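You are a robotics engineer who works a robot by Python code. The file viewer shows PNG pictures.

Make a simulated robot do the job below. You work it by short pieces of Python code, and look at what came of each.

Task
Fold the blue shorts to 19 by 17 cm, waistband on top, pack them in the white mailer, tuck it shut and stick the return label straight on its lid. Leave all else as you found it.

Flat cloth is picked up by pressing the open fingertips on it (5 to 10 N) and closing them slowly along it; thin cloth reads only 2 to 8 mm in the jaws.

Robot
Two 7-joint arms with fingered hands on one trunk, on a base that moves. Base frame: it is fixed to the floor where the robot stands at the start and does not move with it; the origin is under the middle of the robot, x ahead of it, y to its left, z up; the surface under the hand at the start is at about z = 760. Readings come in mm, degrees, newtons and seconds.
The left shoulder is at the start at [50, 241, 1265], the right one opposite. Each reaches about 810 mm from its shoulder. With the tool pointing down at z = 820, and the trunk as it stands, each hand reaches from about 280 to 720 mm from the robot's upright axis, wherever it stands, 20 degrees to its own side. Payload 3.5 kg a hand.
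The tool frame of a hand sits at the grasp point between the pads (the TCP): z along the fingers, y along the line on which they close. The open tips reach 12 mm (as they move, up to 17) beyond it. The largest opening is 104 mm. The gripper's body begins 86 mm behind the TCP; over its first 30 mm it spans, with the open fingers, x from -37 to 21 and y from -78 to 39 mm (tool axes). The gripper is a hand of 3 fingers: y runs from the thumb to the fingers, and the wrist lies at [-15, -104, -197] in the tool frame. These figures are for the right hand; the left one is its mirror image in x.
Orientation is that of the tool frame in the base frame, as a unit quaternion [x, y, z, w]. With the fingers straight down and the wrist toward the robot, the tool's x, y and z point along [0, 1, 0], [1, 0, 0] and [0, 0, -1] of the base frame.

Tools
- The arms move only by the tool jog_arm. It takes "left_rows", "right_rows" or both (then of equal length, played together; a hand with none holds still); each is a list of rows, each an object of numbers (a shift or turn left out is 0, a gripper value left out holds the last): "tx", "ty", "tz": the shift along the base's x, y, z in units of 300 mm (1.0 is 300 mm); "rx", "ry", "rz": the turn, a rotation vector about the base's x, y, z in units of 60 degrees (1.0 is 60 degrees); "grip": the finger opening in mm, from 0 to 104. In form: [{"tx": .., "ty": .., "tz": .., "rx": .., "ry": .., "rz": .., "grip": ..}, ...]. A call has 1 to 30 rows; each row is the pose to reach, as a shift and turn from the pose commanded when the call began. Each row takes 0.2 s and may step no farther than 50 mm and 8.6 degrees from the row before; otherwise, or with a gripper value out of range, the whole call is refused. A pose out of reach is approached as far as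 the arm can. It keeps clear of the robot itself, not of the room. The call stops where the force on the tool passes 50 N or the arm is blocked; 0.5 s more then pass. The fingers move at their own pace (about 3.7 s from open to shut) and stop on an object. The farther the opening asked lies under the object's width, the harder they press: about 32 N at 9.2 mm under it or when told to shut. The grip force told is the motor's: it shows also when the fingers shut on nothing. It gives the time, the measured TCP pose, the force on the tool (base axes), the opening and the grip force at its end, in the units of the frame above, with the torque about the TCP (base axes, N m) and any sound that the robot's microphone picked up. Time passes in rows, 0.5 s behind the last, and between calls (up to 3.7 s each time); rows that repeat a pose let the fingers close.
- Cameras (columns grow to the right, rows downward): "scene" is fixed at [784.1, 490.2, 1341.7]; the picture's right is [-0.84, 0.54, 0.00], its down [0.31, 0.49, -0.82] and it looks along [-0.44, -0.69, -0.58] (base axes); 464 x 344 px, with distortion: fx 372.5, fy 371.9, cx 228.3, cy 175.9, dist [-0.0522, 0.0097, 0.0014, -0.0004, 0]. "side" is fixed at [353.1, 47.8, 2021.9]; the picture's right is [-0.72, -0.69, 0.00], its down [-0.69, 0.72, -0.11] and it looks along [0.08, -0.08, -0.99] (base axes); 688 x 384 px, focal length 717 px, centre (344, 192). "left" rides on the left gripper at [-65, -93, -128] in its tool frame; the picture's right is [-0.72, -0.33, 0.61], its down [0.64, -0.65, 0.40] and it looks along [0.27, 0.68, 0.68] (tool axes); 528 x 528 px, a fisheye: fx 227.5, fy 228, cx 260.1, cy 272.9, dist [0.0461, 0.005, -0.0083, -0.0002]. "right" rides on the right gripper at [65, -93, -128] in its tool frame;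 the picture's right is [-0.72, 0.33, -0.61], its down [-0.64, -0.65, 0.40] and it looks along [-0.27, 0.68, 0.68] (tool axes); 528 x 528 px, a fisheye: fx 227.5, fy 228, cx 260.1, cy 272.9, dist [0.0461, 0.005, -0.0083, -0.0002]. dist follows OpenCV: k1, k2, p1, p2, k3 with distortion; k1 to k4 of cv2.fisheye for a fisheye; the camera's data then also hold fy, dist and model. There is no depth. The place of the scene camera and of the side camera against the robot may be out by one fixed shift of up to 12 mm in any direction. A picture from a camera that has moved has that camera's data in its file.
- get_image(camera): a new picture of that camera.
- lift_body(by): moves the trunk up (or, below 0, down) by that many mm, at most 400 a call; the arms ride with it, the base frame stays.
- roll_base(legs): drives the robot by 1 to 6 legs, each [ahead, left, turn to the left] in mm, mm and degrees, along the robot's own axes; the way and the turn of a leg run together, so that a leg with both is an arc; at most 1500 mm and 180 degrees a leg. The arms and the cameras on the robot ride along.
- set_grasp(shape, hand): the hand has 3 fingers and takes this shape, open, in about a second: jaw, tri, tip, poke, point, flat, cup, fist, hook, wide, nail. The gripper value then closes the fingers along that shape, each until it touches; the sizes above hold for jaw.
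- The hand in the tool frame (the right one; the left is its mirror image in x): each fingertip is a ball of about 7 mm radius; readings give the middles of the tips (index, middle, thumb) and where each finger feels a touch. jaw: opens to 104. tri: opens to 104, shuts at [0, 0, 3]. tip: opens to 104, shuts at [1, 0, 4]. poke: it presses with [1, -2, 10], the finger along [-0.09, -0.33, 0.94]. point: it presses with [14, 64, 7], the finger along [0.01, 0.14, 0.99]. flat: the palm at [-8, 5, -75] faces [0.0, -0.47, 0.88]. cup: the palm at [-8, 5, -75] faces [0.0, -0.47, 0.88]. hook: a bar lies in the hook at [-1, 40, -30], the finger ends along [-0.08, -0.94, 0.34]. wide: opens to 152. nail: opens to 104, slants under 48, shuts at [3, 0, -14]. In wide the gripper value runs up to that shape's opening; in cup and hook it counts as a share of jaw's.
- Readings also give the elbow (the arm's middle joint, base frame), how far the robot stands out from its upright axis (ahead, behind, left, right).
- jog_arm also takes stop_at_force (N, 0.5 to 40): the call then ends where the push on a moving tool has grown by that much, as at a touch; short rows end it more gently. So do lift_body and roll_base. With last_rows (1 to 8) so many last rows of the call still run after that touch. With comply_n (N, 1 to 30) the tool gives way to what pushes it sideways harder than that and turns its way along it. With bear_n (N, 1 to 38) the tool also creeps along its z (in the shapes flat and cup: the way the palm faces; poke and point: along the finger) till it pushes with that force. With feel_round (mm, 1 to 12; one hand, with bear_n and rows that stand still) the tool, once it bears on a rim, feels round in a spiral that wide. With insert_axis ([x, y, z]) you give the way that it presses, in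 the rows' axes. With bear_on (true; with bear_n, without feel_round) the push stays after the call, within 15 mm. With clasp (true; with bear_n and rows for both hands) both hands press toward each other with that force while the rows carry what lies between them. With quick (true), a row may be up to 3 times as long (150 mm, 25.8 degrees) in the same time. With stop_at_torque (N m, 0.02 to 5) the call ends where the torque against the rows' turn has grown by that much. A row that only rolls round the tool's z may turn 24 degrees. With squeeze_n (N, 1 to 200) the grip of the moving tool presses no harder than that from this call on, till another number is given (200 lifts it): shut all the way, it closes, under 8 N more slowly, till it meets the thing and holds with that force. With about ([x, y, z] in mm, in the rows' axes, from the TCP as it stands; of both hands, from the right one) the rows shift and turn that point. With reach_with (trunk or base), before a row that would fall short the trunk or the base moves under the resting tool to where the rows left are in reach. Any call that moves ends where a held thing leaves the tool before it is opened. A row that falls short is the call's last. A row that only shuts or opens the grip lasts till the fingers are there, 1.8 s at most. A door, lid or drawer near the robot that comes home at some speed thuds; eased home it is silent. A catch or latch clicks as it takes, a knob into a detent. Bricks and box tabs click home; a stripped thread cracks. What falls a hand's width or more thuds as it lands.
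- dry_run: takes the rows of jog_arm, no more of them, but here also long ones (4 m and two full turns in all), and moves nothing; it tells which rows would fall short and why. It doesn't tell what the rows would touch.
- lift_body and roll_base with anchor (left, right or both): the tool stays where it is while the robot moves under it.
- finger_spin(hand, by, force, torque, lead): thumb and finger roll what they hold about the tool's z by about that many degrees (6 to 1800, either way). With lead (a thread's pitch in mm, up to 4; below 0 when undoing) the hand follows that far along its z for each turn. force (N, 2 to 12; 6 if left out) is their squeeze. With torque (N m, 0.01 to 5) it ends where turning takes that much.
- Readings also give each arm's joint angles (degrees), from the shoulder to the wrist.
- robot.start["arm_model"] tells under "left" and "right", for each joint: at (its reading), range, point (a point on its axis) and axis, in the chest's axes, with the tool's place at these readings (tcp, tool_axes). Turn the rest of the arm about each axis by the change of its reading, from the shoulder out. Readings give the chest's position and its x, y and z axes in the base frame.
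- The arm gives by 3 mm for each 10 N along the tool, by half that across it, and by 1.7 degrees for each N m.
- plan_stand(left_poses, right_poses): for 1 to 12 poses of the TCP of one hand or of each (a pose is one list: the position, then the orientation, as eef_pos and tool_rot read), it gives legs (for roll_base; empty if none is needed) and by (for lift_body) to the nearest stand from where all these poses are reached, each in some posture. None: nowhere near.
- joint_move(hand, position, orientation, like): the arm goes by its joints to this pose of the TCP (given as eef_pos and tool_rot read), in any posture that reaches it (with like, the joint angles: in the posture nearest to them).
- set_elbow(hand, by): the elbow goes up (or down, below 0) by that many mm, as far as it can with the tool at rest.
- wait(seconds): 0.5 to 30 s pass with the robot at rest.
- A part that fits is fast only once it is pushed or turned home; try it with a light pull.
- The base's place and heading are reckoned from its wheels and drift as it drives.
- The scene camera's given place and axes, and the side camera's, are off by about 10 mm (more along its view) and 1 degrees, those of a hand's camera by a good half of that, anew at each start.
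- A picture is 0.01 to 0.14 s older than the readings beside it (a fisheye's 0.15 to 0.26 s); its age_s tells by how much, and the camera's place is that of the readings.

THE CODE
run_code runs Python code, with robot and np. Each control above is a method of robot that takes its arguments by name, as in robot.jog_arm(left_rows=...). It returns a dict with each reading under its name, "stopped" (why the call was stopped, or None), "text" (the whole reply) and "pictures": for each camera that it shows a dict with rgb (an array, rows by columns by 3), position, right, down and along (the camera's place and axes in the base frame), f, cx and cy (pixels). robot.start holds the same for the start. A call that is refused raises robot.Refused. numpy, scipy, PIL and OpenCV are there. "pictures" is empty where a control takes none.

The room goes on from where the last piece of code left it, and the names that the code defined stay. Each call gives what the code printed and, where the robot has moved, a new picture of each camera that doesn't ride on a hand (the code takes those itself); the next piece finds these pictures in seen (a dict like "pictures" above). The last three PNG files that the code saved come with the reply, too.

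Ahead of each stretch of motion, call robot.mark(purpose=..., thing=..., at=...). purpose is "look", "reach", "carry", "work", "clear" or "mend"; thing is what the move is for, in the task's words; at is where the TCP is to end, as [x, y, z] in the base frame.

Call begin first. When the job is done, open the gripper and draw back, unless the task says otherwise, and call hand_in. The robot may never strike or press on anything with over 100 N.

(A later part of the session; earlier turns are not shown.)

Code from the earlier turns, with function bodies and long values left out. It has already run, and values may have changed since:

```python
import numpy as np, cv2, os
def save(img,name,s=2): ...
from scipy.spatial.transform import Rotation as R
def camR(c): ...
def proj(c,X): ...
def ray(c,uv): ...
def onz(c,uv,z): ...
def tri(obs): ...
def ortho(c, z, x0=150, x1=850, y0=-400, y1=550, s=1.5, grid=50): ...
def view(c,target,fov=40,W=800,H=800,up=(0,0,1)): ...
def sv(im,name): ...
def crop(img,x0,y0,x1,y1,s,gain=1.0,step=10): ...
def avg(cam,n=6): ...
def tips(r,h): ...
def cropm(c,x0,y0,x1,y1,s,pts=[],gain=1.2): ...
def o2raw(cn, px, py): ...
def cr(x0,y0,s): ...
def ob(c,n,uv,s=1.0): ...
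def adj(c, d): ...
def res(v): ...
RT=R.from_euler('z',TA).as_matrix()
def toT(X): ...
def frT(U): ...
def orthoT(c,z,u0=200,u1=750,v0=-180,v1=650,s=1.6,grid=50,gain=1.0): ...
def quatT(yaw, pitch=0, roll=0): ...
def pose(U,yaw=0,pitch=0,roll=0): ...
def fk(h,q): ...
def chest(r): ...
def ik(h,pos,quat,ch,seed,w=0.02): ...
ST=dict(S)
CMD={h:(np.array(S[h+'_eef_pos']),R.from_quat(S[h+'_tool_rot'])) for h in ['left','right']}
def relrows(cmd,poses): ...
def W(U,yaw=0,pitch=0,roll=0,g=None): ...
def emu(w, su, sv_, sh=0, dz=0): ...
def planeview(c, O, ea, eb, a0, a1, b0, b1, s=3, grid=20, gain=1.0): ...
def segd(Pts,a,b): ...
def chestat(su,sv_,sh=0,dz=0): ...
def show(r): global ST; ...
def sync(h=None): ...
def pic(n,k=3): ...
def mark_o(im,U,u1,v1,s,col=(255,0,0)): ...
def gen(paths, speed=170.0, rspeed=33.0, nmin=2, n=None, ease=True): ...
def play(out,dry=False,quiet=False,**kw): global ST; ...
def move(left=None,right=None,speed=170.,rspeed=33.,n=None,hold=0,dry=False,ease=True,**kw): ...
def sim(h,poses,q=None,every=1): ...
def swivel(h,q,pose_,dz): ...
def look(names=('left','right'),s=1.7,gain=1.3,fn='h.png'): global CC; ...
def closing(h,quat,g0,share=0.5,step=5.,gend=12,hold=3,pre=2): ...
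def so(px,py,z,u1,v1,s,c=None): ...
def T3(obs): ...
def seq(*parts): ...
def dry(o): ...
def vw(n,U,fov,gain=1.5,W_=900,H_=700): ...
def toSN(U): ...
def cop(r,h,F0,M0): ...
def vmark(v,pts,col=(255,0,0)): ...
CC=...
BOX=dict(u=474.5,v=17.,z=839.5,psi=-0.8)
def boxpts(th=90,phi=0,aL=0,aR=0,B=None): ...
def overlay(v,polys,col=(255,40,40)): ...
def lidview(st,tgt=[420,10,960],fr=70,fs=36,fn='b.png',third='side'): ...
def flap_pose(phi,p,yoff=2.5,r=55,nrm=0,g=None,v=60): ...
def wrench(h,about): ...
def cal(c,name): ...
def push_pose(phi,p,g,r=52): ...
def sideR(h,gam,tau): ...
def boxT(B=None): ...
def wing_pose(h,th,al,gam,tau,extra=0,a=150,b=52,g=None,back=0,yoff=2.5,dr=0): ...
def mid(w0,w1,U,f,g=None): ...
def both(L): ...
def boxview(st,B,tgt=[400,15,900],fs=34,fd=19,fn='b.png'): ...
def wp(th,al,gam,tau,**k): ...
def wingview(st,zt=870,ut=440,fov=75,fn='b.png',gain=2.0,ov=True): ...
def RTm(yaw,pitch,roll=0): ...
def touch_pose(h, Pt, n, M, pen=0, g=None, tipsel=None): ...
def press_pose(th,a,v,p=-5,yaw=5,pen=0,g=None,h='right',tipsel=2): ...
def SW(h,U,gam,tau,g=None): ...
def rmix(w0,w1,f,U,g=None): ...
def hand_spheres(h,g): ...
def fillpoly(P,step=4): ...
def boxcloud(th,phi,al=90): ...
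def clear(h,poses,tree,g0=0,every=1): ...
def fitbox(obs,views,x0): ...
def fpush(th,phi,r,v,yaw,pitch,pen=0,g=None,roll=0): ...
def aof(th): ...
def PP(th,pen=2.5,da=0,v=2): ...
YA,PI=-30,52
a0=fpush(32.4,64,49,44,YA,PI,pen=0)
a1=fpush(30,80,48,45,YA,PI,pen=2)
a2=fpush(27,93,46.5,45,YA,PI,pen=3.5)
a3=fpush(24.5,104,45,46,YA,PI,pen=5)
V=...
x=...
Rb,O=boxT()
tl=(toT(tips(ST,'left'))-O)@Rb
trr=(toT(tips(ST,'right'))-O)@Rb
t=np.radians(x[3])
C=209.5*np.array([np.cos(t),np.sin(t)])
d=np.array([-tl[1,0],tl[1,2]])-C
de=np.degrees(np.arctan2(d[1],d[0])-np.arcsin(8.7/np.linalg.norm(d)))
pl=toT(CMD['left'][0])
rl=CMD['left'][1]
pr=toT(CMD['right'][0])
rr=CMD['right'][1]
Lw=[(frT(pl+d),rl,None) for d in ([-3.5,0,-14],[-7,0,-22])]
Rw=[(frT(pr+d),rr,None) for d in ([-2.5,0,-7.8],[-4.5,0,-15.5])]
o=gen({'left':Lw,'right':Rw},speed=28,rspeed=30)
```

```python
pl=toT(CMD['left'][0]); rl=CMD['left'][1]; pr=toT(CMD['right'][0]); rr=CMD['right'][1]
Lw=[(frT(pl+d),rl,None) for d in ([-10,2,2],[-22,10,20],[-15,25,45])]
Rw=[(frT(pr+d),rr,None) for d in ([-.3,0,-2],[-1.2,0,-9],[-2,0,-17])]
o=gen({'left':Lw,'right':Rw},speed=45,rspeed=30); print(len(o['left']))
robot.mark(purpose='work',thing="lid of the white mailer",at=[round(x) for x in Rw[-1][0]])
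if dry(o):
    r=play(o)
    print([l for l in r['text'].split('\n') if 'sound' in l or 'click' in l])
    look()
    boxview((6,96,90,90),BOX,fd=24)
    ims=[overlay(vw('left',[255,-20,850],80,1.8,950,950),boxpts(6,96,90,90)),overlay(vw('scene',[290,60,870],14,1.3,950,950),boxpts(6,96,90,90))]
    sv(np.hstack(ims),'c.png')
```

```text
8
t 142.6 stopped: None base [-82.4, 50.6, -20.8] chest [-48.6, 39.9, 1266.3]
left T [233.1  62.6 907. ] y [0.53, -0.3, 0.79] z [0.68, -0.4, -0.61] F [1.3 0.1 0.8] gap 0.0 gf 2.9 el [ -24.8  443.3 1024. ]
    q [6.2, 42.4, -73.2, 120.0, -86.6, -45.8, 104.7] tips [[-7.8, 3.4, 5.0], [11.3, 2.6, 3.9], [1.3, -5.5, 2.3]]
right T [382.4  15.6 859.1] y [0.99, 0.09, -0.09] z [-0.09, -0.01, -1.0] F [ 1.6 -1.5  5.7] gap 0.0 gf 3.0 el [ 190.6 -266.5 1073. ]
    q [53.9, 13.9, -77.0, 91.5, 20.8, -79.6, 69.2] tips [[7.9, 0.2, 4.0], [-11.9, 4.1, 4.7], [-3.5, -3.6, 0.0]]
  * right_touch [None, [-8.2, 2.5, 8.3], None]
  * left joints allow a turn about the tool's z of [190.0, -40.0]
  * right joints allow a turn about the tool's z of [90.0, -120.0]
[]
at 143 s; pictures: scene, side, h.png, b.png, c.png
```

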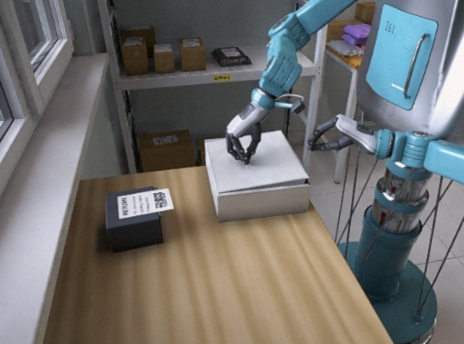

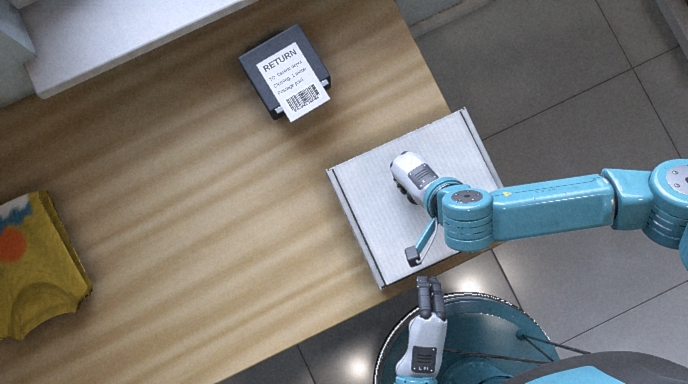

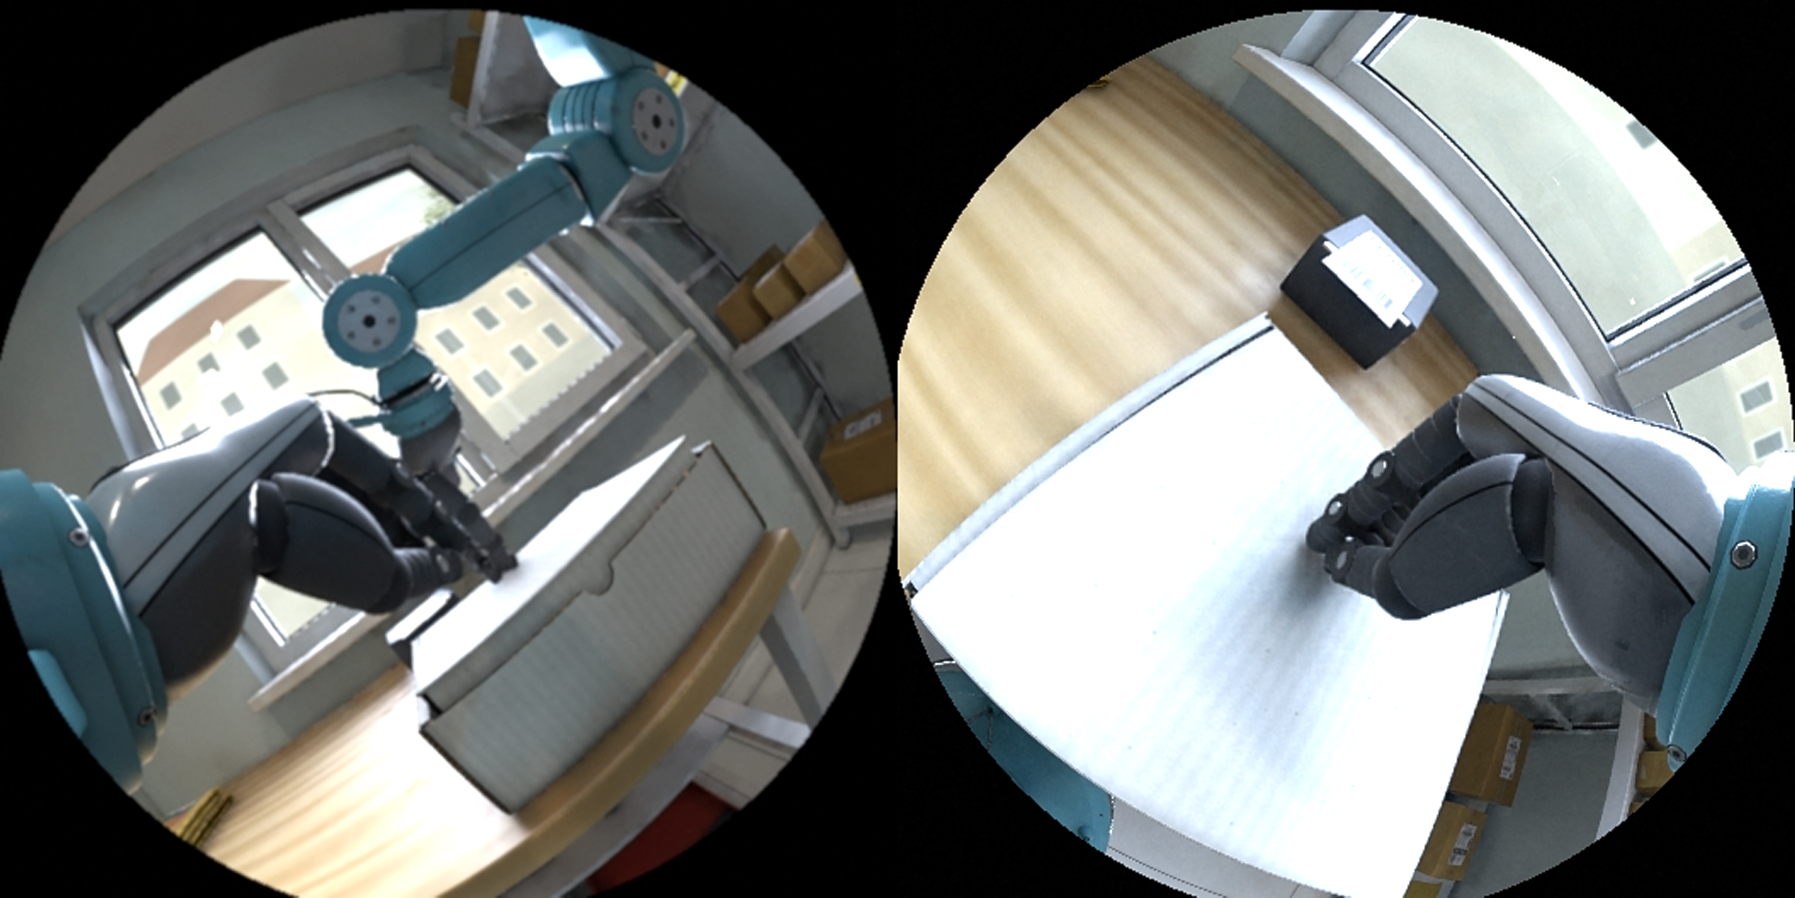

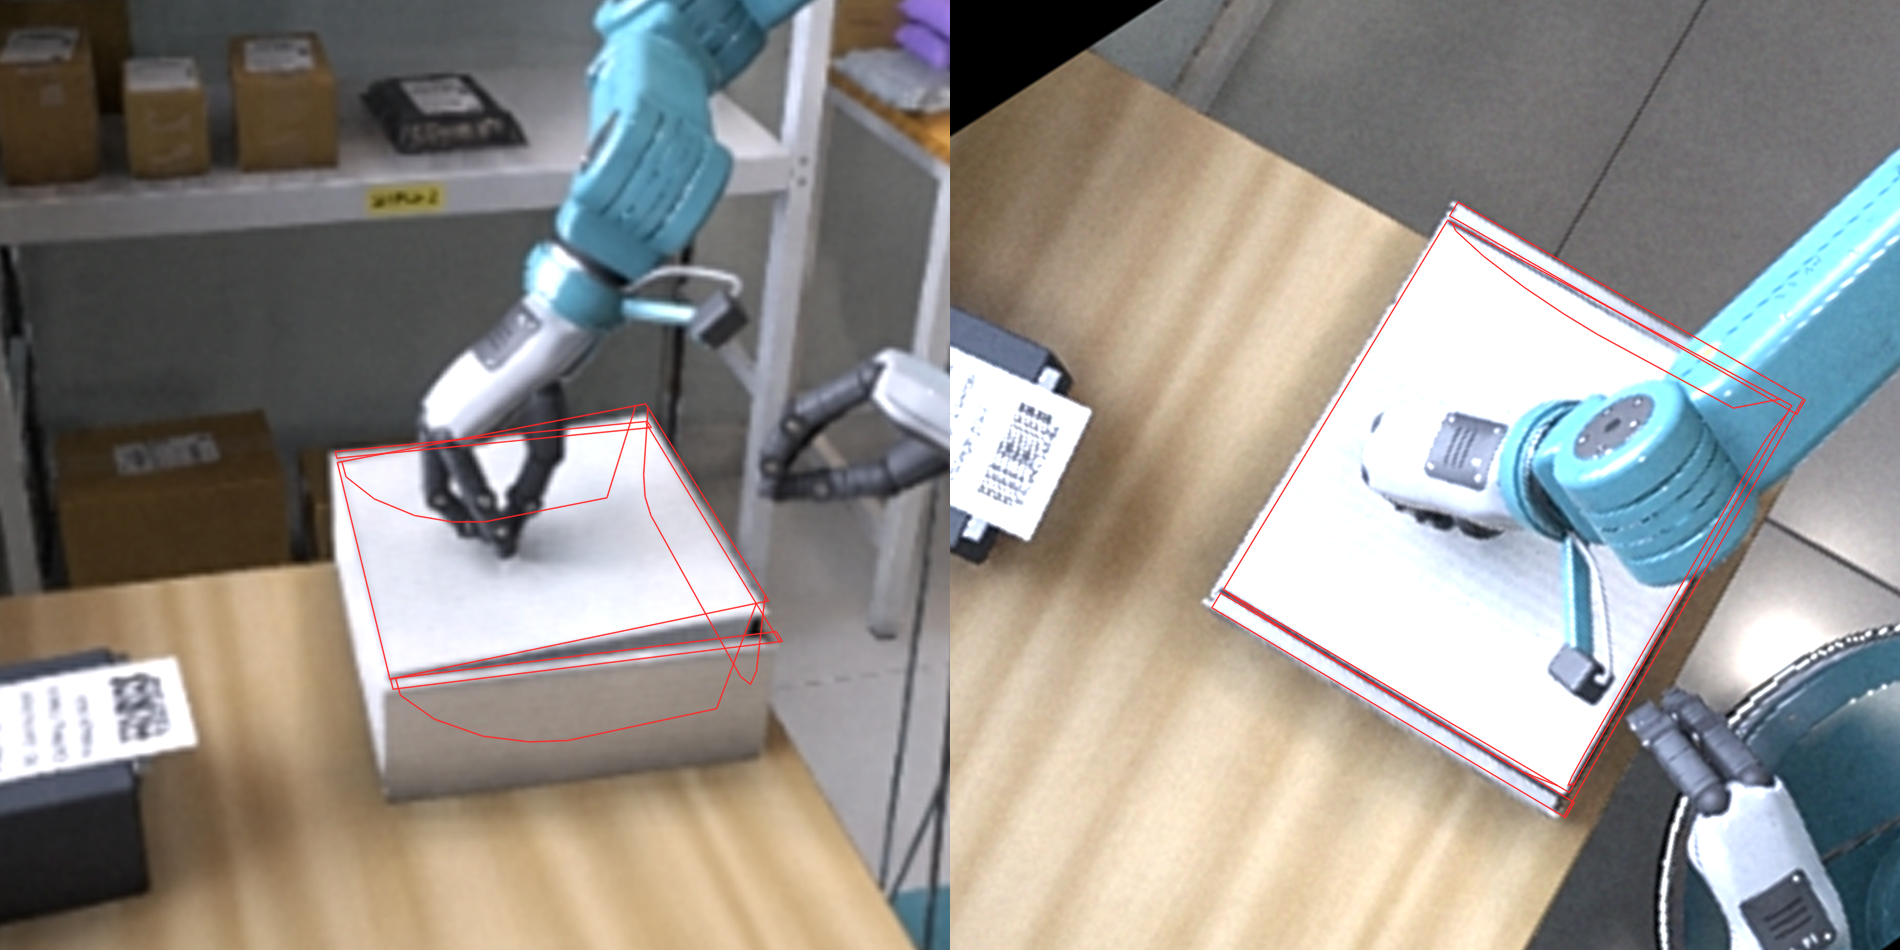

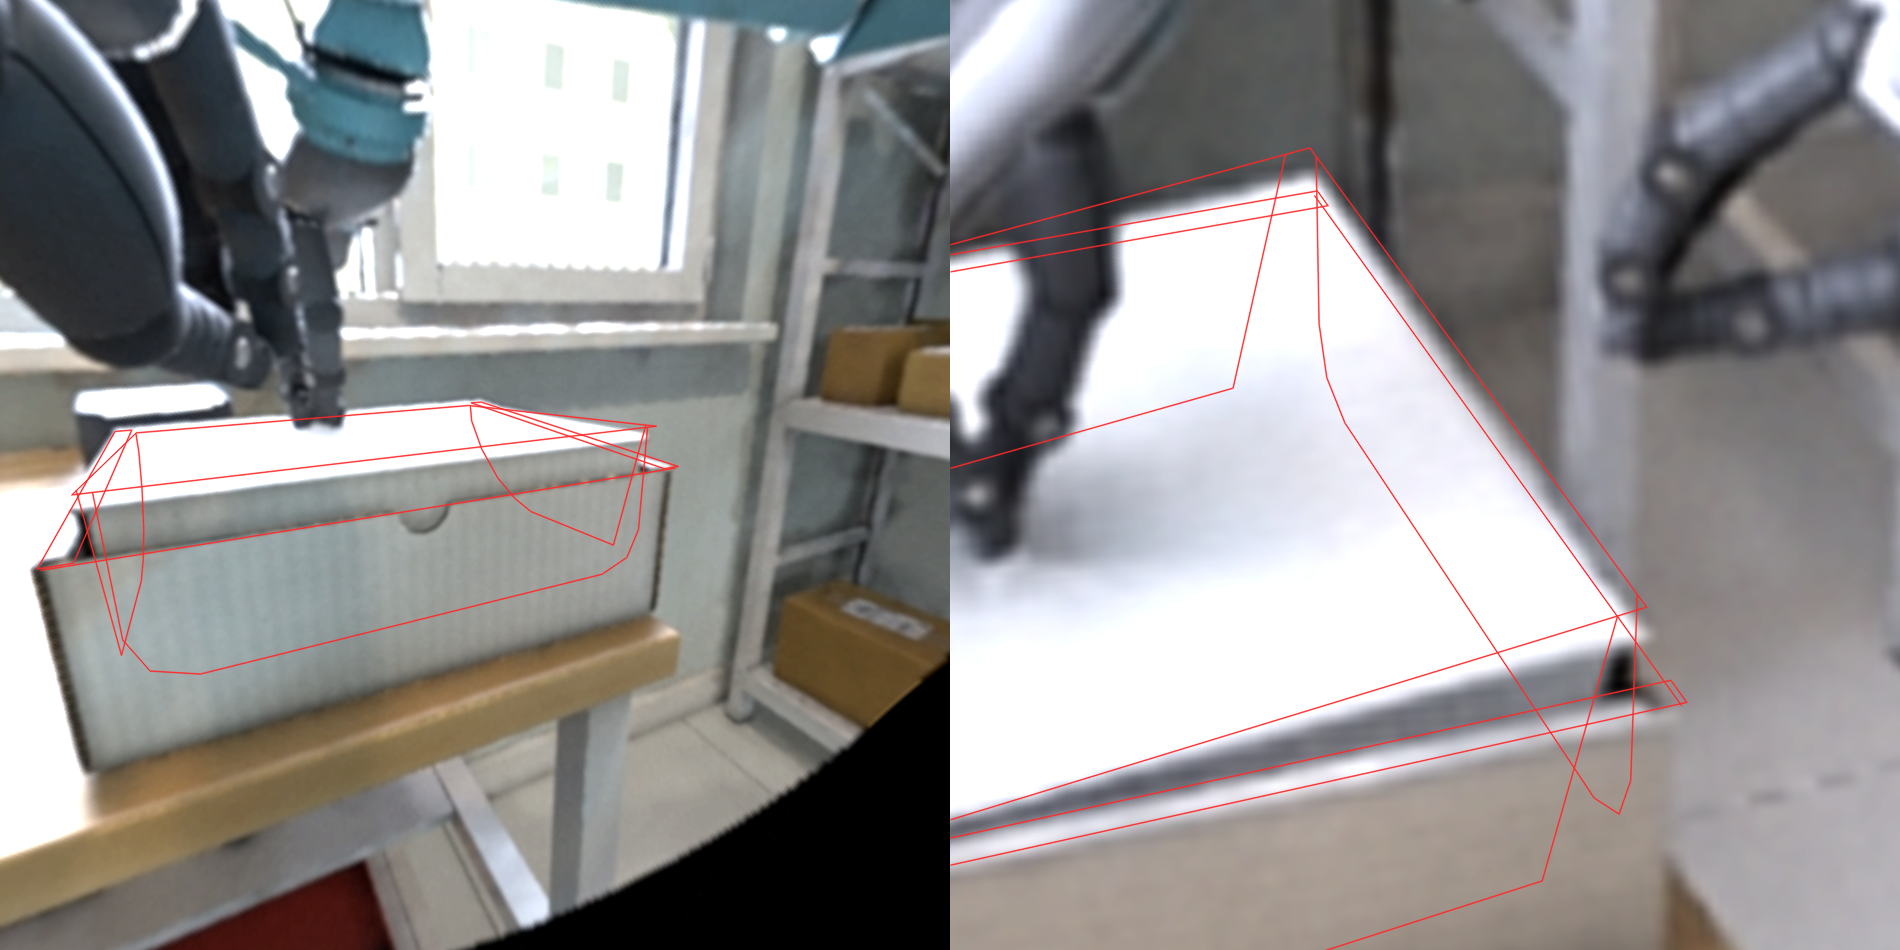

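```python
pr=toT(CMD['right'][0]); rr=CMD['right'][1]
o={'right':[(frT(pr+[0,0,-dz]),rr,None) for dz in (2.5,5,7,9,11,12.5)]}
robot.mark(purpose='work',thing="lid of the white mailer",at=[round(x) for x in o['right'][-1][0]])
r=play(o,stop_at_force=9)
print(r['text'][:400]); print([l for l in r['text'].split('\n') if 'sound' in l or 'click' in l or 'heard' in l])
look()
ims=[vw('left',[255,0,835],75,1.8,950,700)['rgb'],vw('scene',[350,60,840],24,1.1,950,700)['rgb']]
sv(np.hstack(ims),'c.png')
print(toT(tips(ST,'right')))
```

```text
t 144.6 stopped: stopped in row 6 (right hand): the force on the tool changed by as much as was asked; the commanded pose now lies on the row's line, as far along as the tool got base [-82.4, 50.7, -20.8] chest [-48.7, 40.0, 1266.3]
left T [232.8  62.5 907.3] y [0.53, -0.3, 0.79] z [0.68, -0.4, -0.61] F [ 1.3 -0.3  0.6] gap 0.0 gf 3.2 el [ -24.8  443.3 1024. ]
    q [6.1, 42.4, -73.2, 120.1, -86.6, -45.9, 104.6] tips [[-7.8, 3.4, 5.0], [11.3, 2.6, 3.9], [1.3, -5.5, 2.3]]
right T [382.5  16.8 851.5] y [0.99, 0.09, -0.08] z [-0.08, -0.01, -1.0] F [-0.2 -0.6  3.7] gap 0.0 gf 3.5 el [ 187.7 -264.4 1070. ]
    q [53.1, 13.6, -77.2, 90.5, 19.7, -78.4, 69.3] tips [[7.1, -0.5, 3.3], [-12.8, 3.2, 3.7], [-2.2, -5.6, -1.8]]
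  * right_touch [None, [-9.0, 1.0, 10.2], None]
  * right joints allow a turn about the tool's z of [80.0, -120.0]
  * stopped in row 6 (right hand) the force on the tool changed by as much as was asked; the commanded pose now lies on the row's line, as far along as the tool got
  synced right 7.8
clock: 144.6
left_eef_pos: [239.8, -24.7, 907.3]
left_tool_rot: [0.845, 0.302, 0.143, 0.417]
left_force: [1.1, -0.7, 0.6]
left_moment: [0.12, 0.05, -0.03]
left_finger_gap: 0.0
left_gripper_force: 3.2
left_shape: jaw
left_fingertips: [[-7.8, 3.4, 5.0], [11.3, 2.6, 3.9], [1.3, -5.5, 2.3]]
left_joint angles: [6.1, 42.4, -73.2, 120.1, -86.6, -45.9, 104.6]
left_elbow: [135.0, 423.0, 1024.0]
right_eef_p
[]
[[381.1  23.8 848.3]
 [386.5   4.3 847.5]
 [377.3  14.1 853.7]]
at 145 s; pictures: scene, side, h.png, c.png
```

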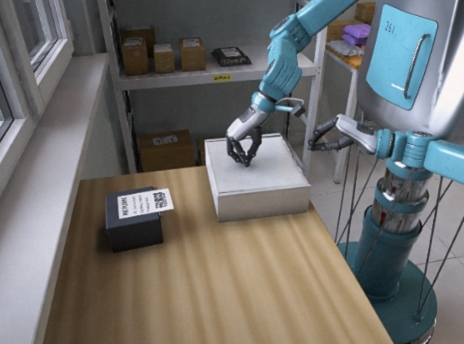

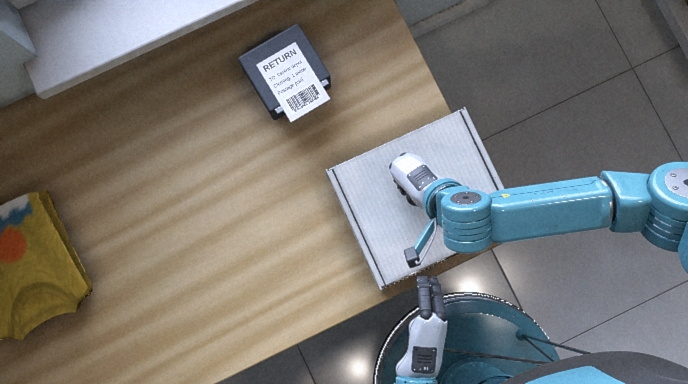

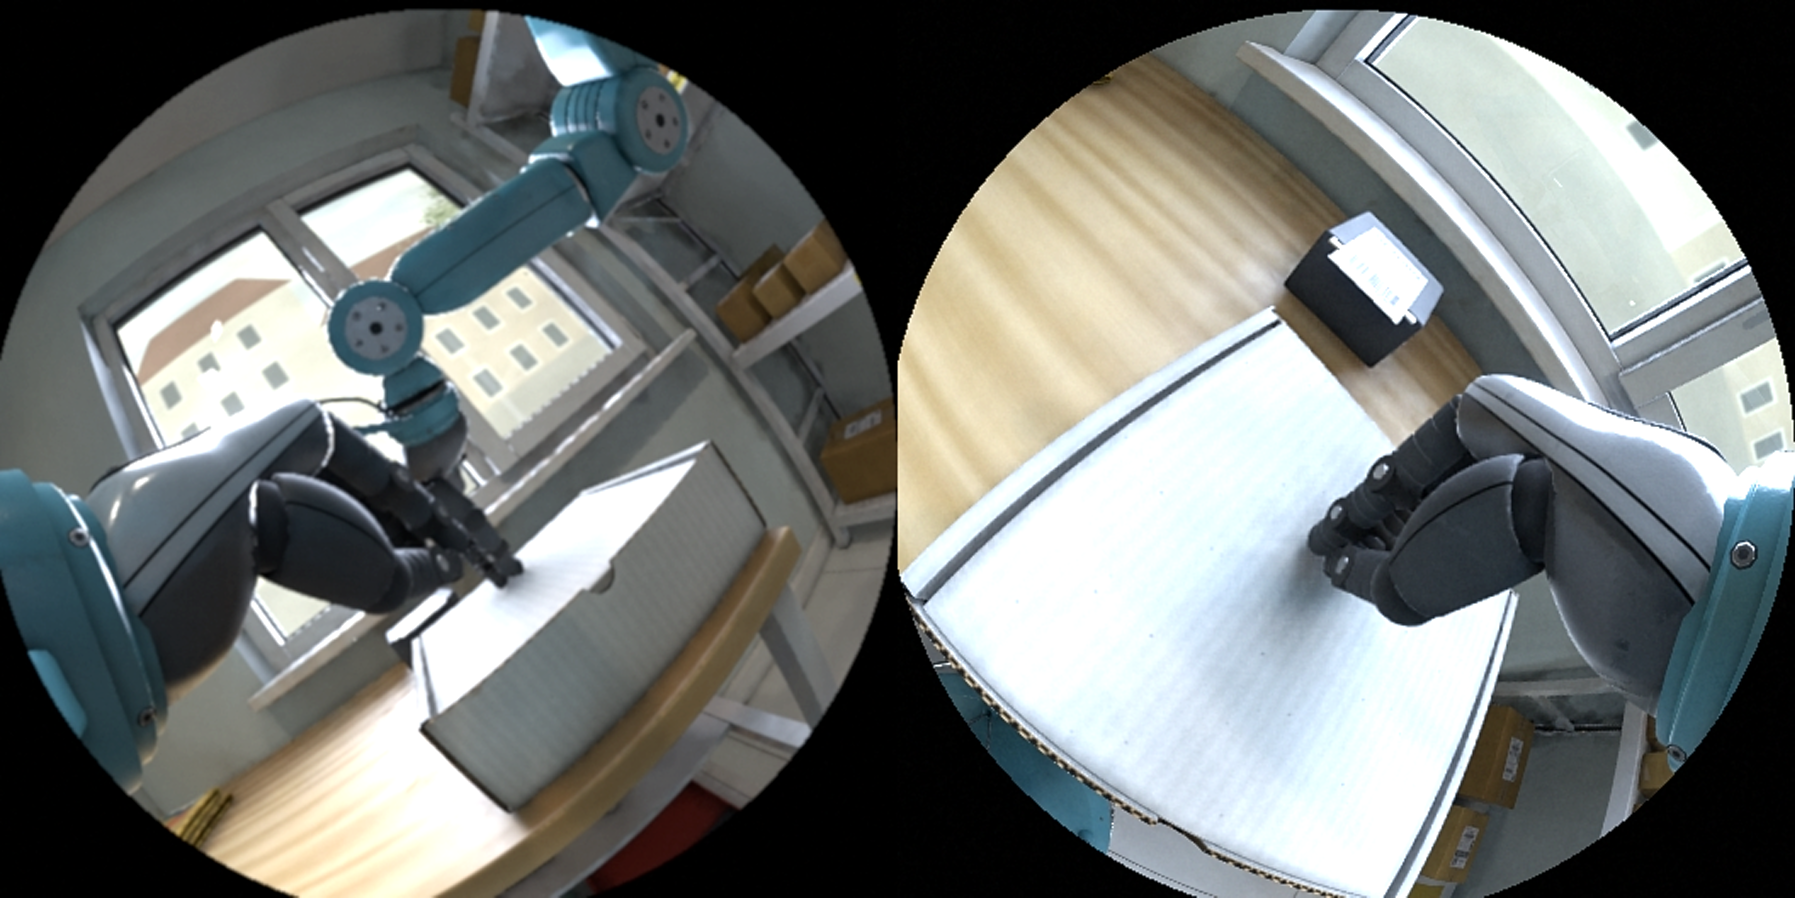

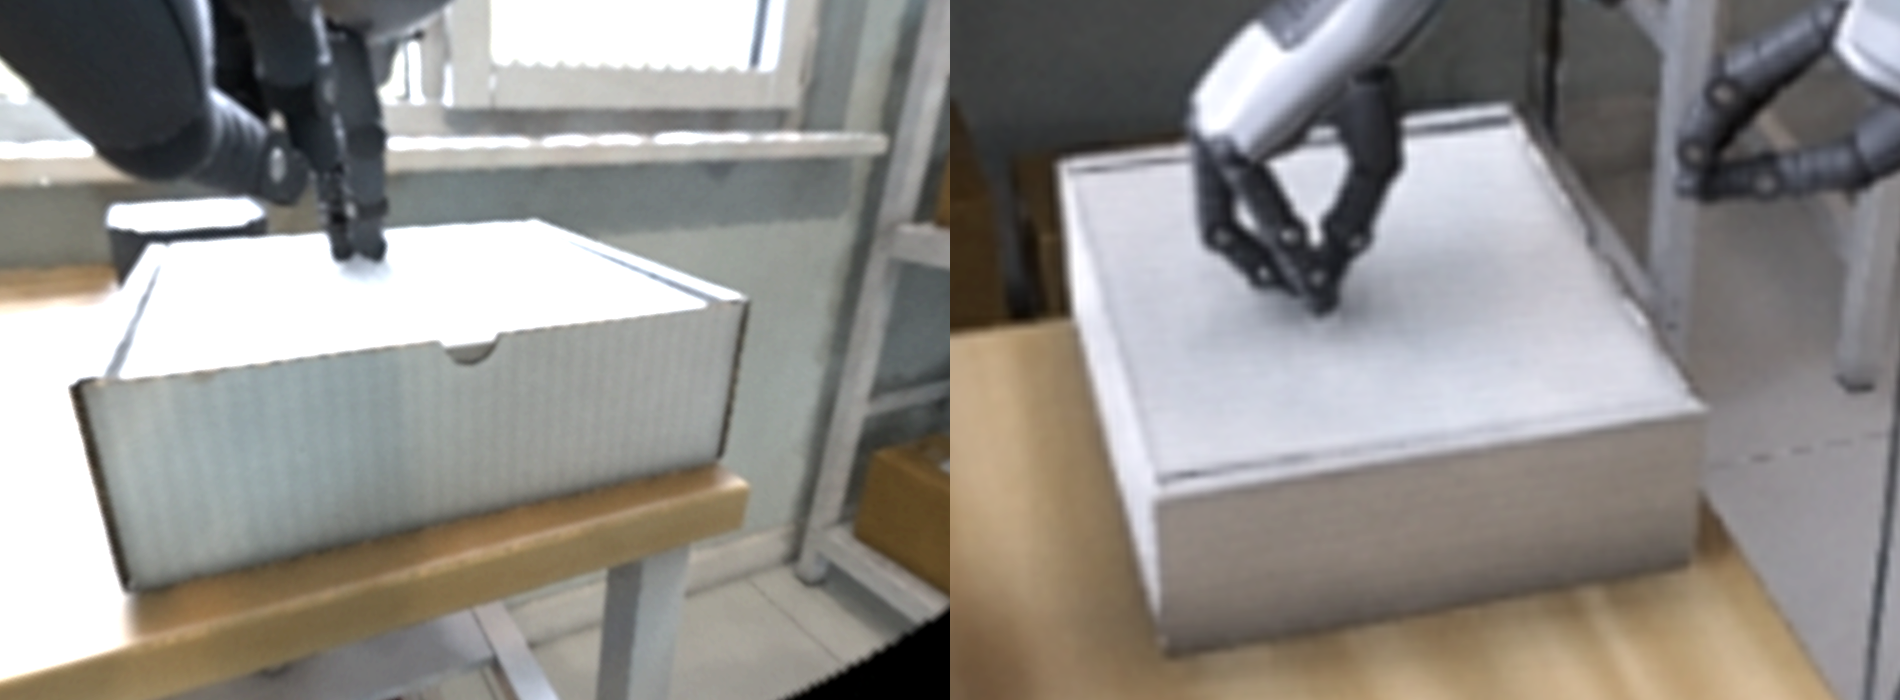

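```python
ims=[vw('right',[620,105,820],30,1.0,900,700)['rgb'],vw('scene',[630,105,815],20,1.3,900,700)['rgb']]
ims2=[vw('side',[630,105,837],10,1.0,900,700)['rgb'],vw('left',[620,105,820],28,1.0,900,700)['rgb']]
sv(np.vstack([np.hstack(ims),np.hstack(ims2)]),'c.png')
```

```text
at 145 s; pictures: c.png
```

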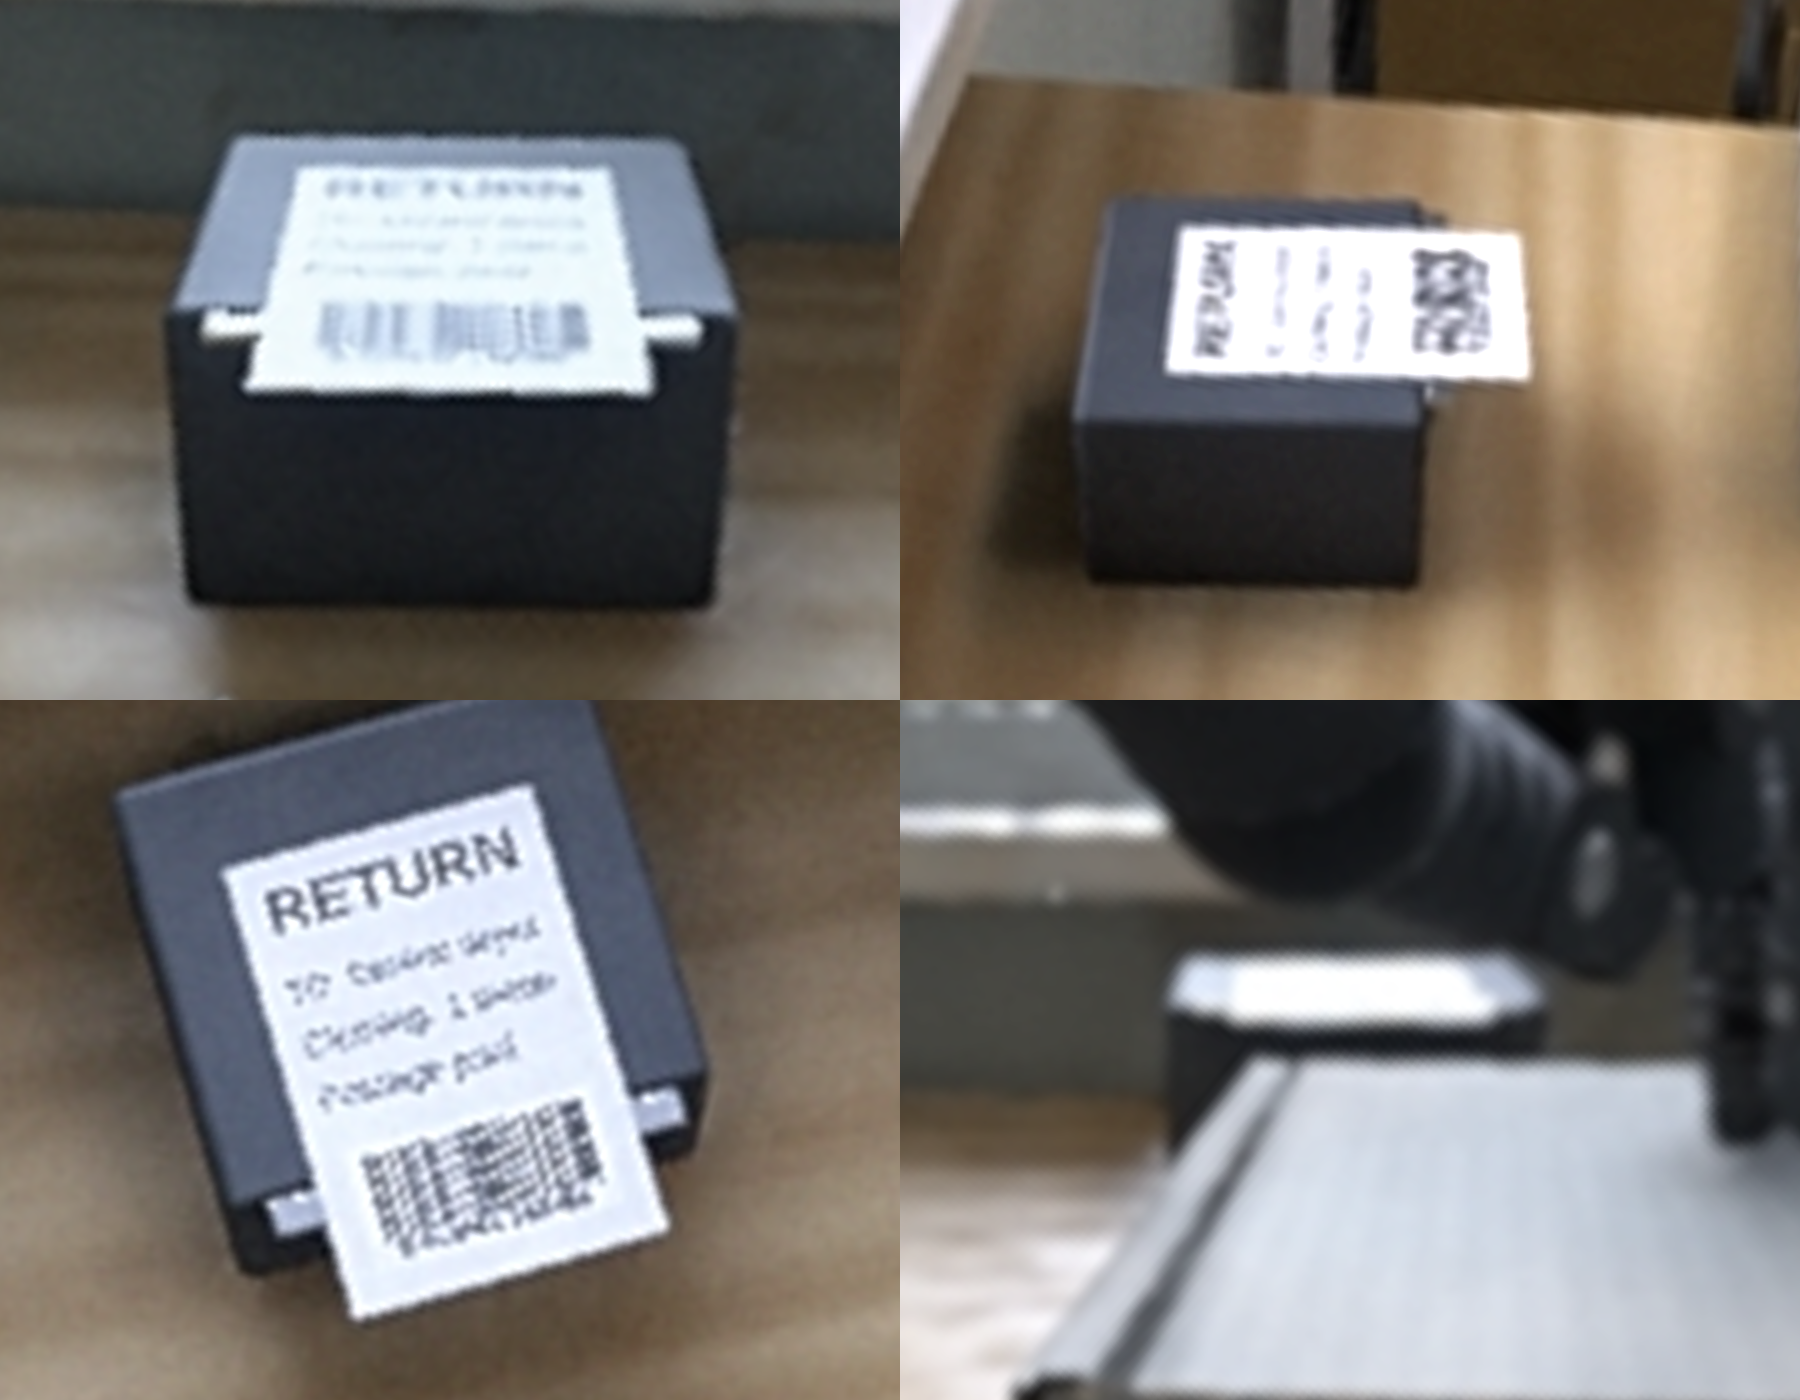

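```python
VR=vw('right',[620,105,820],30,1.0,900,700); VS=vw('scene',[630,105,815],20,1.3,900,700); VD=vw('side',[630,105,837],10,1.0,900,700)
pts={'BL':((246,390),(1531-900,381),(355,1319-700)),'BR':((654,395),(1521-900,235),(670,1228-700)),'TL':((299,168),(1167-900,373),(223,868-700)),'TR':((611,168),(1183-900,226),(531,785-700)),
     'dFL':((168,310),(1421-900,425),(226,1206-700)),'dFR':((737,312),(1418-900,203),(708,1075-700)),'dBL':((232,137),(1075-900,419),(113,797-700))}
LAB={}
for k,(a,b,c) in pts.items():
    X,e=T3([(VR,a),(VS,b),(VD,c)]); LAB[k]=X; print(k,X,e)
for k,(a,c) in {'barL':((203,338),(277,1237-700)),'barR':((700,340),(686,1123-700))}.items(): print(k,T3([(VR,a),(VD,c)]))
print('foot',toT(onz(VR,(190,603),760)),toT(onz(VR,(716,607),760)),toT(onz(VS,(1417-900,583),760)))
d=(LAB['TL']+LAB['TR']-LAB['BL']-LAB['BR'])/2; print(np.linalg.norm(d),np.degrees(np.arctan2(d[1],d[0])),np.linalg.norm(LAB['BL']-LAB['BR']))
sv(orthoT(CC['side'],841,200,760,-180,260,s=2.2,grid=50),'o.png')
```

```text
BL [570.2 139.  835.2] [0.6, 0.9, 0.9]
BR [577.   62.7 835. ] [0.5, 0.7, 0.9]
TL [684.2 148.8 836.2] [0.5, 0.8, 1.0]
TR [690.4  72.3 836.8] [0.6, 0.6, 0.8]
dFL [603.  162.8 834.7] [1.4, 1.1, 1.3]
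dFR [612.7  46.  834.7] [0.8, 0.6, 0.2]
dBL [708.6 171.2 834.3] [0.5, 0.1, 0.6]
barL (array([594.6, 152.9, 833.1]), [0.7, 0.7])
barR (array([602.4,  53.5, 833.6]), [0.2, 0.2])
foot [606.  162.8 760. ] [615.8  44.3 760. ] [602.5 156.3 760. ]
114.1285192623709 4.8723760223151436 76.57236422878552
at 145 s; pictures: o.png
```

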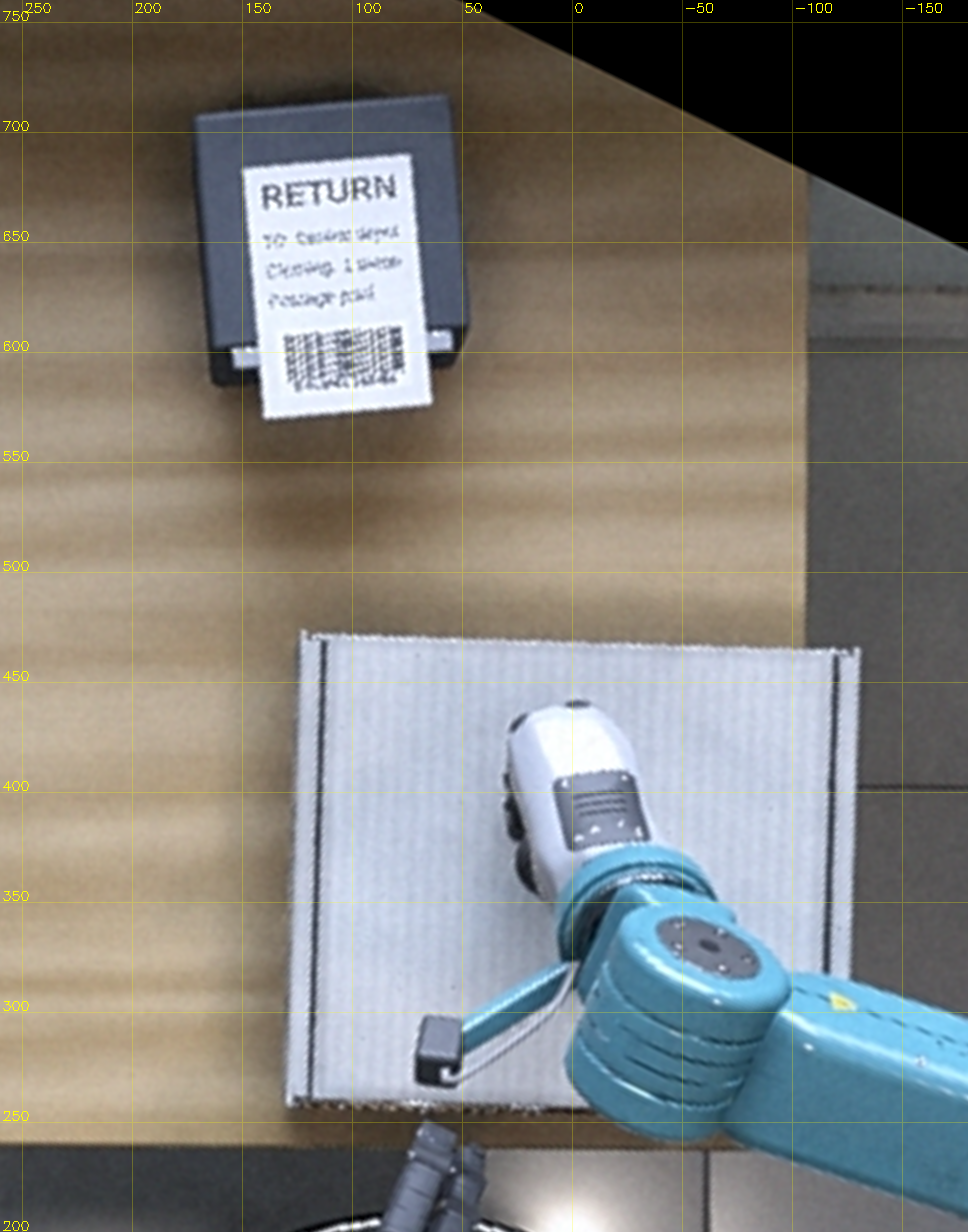

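```python
BOX.update(u=467.8,v=-3.6,psi=-1.8)
E=(LAB['BL']+LAB['BR'])/2; E[2]=835.3; LY=4.9
eS=np.array([np.cos(np.radians(LY)),np.sin(np.radians(LY)),0]); eW=np.array([-eS[1],eS[0],0]); eZ=np.array([0,0,1.])
def thumb_at(s,z,pitch,g,w=-1,gcmd='same'):
    M=RTm(LY,pitch); T=E+s*eS+z*eZ+w*eW+(max(g,0)/2+7.5)*M[:,1]-3*M[:,2]
    return (frT(T),R.from_matrix(RT@M),g if gcmd=='same' else gcmd)
def pinch_at(s,z,pitch,w=-1,g=None):
    M=RTm(LY,pitch); T=E+s*eS+z*eZ+w*eW-3.5*M[:,2]
    return (frT(T),R.from_matrix(RT@M),g)
tr0=boxcloud(0,90)
pre_l=thumb_at(-18,-15,40,34); in_l=thumb_at(9,-16,41,34); fin_l=pinch_at(14.5,9.5,46,g=0)
Lw=[W([330,110,925],-15,46,g=34),(frT(toT(pre_l[0])+[-60,0,55]),pre_l[1],None),pre_l,in_l]
o=gen({'left':Lw+[fin_l,pinch_at(50,85,46),pinch_at(45,115,46)]},speed=200); print(len(o['left']),dry(o)); sim('left',o['left'],every=2); clear('left',o['left'],tr0,34)
wait_r=W([415,-120,935],75,0,g=40)
o=gen({'right':[W([385,10,885],8,-5),wait_r]},speed=150); print(len(o['right']),dry(o)); sim('right',o['right'],every=3)
```

```text
['left hand would fall short: row 8, 9 (row 8: the arm would meet the other arm; short by 22.0 mm and 2.0 degrees; another posture of the arm reaches the last pose; with reach_with the robot looks for a place from which the rows are in reach)']
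16 False
[252.1  75.3 912.8] [  7.1  42.8 -71.  121.8 -79.9 -46.7  99.8] 0.0 el [ -20.5  445.6 1025.6] wr [ 63.9 187.8 956.6] clear 413 225
[298.5  97.6 922.8] [ 10.8  41.7 -66.9 122.9 -66.  -50.2  91.4] 0.0 el [  -2.8  441.4 1024.4] wr [100.1 185.3 977.4] clear 377 179
[361.  116.7 923.8] [ 17.2  37.1 -62.9 118.2 -53.1 -54.5  84.9] 0.0 el [  28.3  421.9 1017.4] wr [155.1 174.  989.6] clear 322 116
[448.8 108.5 910.9] [ 26.8  24.3 -59.7 100.8 -45.2 -56.9  81.7] 0.0 el [  80.9  362.  1005.8] wr [239.8 132.4 986.9] clear 237 28
[530.9  99.3 878.2] [ 36.3  10.6 -58.   73.2 -46.4 -53.   87.8] 0.0 el [ 130.5  292.  1015.9] wr [323.6  96.7 962.2] clear 153 1
[599.  102.  837.7] [ 49.4  -3.5 -63.7  29.6 -61.6 -39.1 117.7] 0.0 el [ 179.5  215.9 1060.2] wr [390.   99.2 917.3] clear 87 1
[601.8 102.2 877.3] [ 47.6   1.7 -62.5  43.4 -59.8 -43.9 110.7] 0.0 el [ 175.5  243.6 1051.9] wr [386.9  98.9 939.1] clear 90 2
[620.6 103.9 930.3] [ 50.3   4.6 -59.4  52.3 -49.6 -44.4  97.5] 0.0 el [ 186.6  259.6 1063. ] wr [405.7 100.6 992.2] clear 71 2
[616.  103.5 952.7] [ 50.    6.9 -58.6  59.9 -44.6 -47.2  90.9] 0.0 el [ 185.7  272.4 1062.4] wr [ 401.1  100.2 1014.6] clear 76 3
0 [252.  75. 913.] [('ttip', 44), ('t1', 60)] zmin 884
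1 [274.  87. 918.] [('ttip', 47), ('t1', 58)] zmin 890
2 [299.  98. 923.] [('ttip', 54), ('t1', 61)] zmin 895
3 [327. 109. 925.] [('ttip', 56), ('t1', 64)] zmin 898
4 [361. 117. 924.] [('ttip', 54), ('t1', 64)] zmin 897
5 [403. 116. 919.] [('ttip', 50), ('t1', 60)] zmin 893
6 [449. 108. 911.] [('ttip', 43), ('t1', 54)] zmin 885
7 [494. 101. 900.] [('ttip', 31), ('t1', 44)] zmin 874
8 [531.  99. 878.] [('t1', 28), ('t2', 36)] zmin 853
9 [562.  99. 842.] [('flange', 16), ('t4', 18)] zmin 816
10 [599. 102. 838.] [('flange', 8), ('cam', 14)] zmin 823
11 [586. 101. 851.] [('flange', 9), ('cam', 14)] zmin 836
12 [602. 102. 877.] [('flange', 35), ('cam', 40)] zmin 862
13 [617. 104. 906.] [('flange', 62), ('cam', 67)] zmin 891
14 [621. 104. 930.] [('flange', 86), ('cam', 91)] zmin 915
15 [616. 103. 953.] [('flange', 109), ('cam', 114)] zmin 938
13 True
[383.7  13.6 871.5] [ 54.8  14.8 -76.2  93.4  22.2 -80.4  67.5] 0.0 el [ 193.1 -270.8 1077.9] wr [ 298.6  -11.6 1076.9] clear 178 93
[389.7  -4.2 901.4] [ 58.4  21.6 -75.   98.9  30.9 -74.4  54.4] 0.0 el [ 198.2 -306.  1098.2] wr [ 310.6  -49.9 1105.7] clear 166 87
[398.9 -40.4 923.3] [ 62.6  31.8 -74.2 100.   49.4 -60.3  25.8] 0.0 el [ 193.1 -356.  1126.6] wr [ 339.  -117.2 1124.7] clear 140 78
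[408.2 -85.  933.3] [ 64.4  38.1 -71.9  94.1  74.  -54.6 -12.1] 0.0 el [ 183.4 -385.5 1143.7] wr [ 375.2 -182.2 1132.1] clear 134 69
[ 415. -120.  935.] [ 64.2  39.7 -68.5  86.5  89.1 -58.9 -39. ] 0.0 el [ 179.3 -392.9 1146.7] wr [ 402.5 -224.8 1132.3] clear 150 62
at 145 s; pictures: scene, side
```

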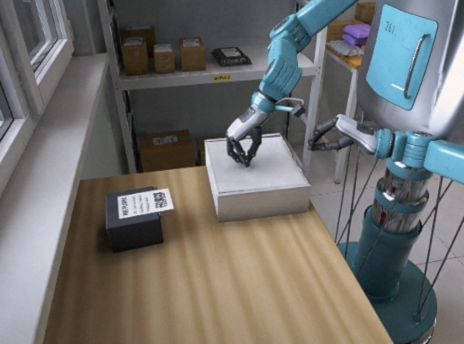

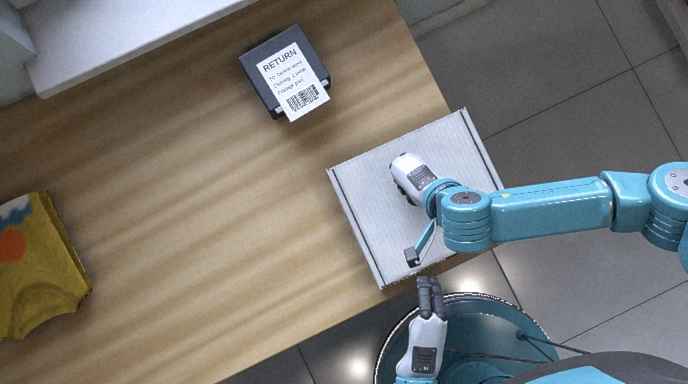

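```python
Lw=[W([275,100,918],-22,48,g=34),W([400,118,920],-7,43),(frT(toT(pre_l[0])+[-45,0,38]),pre_l[1],None),pre_l]
Rw=[W([385,8,888],10,-5),W([398,-55,922],36,-3,g=40),W([410,-105,932],62,-1),wait_r]
o=gen({'left':Lw,'right':Rw},speed=150,rspeed=36); print(len(o['left']))
robot.mark(purpose='reach',thing="return label",at=[round(x) for x in in_l[0]])
if dry(o):
    r=play(o)
    look()
    def labview(tgt=None,fn='c.png',f=(55,24,20,9)):
        tgt=tgt if tgt is not None else E+8*eS
        ims=[vw('left',tgt,f[0],1.2,900,700)['rgb'],vw('right',tgt,f[1],1.2,900,700)['rgb']]
        ims2=[vw('scene',tgt,f[2],1.3,900,700)['rgb'],vw('side',tgt,f[3],1.0,900,700)['rgb']]
        sv(np.vstack([np.hstack(ims),np.hstack(ims2)]),fn)
    labview()
    print((toT(tips(ST,'left'))-E)@np.stack([eS,eW,eZ],1))
```

```text
13
t 148.3 stopped: None base [-82.4, 50.7, -20.8] chest [-48.4, 39.9, 1266.6]
left T [573.5  99.3 838.9] y [0.76, 0.07, 0.64] z [0.64, 0.05, -0.76] F [-0.2  0.9  1.3] gap 32.3 gf 0.1 el [ 156.   244.7 1034. ]
    q [42.0, 1.5, -57.0, 46.6, -58.1, -42.3, 104.2] tips [[-5.4, 24.3, 4.1], [10.6, 24.5, 4.1], [0.0, -24.7, 2.9]]
right T [ 414.2 -121.8  934.2] y [0.26, 0.96, -0.0] z [0.0, -0.0, -1.0] F [-0.  -0.4 -1.2] gap 39.0 gf 0.0 el [ 179.1 -396.2 1151. ]
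    q [65.1, 40.5, -70.3, 87.1, 89.8, -57.5, -38.5] tips [[6.0, 26.7, 4.7], [-10.7, 27.0, 3.6], [-0.9, -28.3, 3.6]]
  * left joints allow a turn about the tool's z of [120.0, -30.0]
  * right joints allow a turn about the tool's z of [200.0, -90.0]
[[ 21.   -6.7  16.2]
 [ 21.1   9.3  16.2]
 [-17.2  -1.7 -14.5]]
at 148 s; pictures: scene, side, h.png, c.png
```

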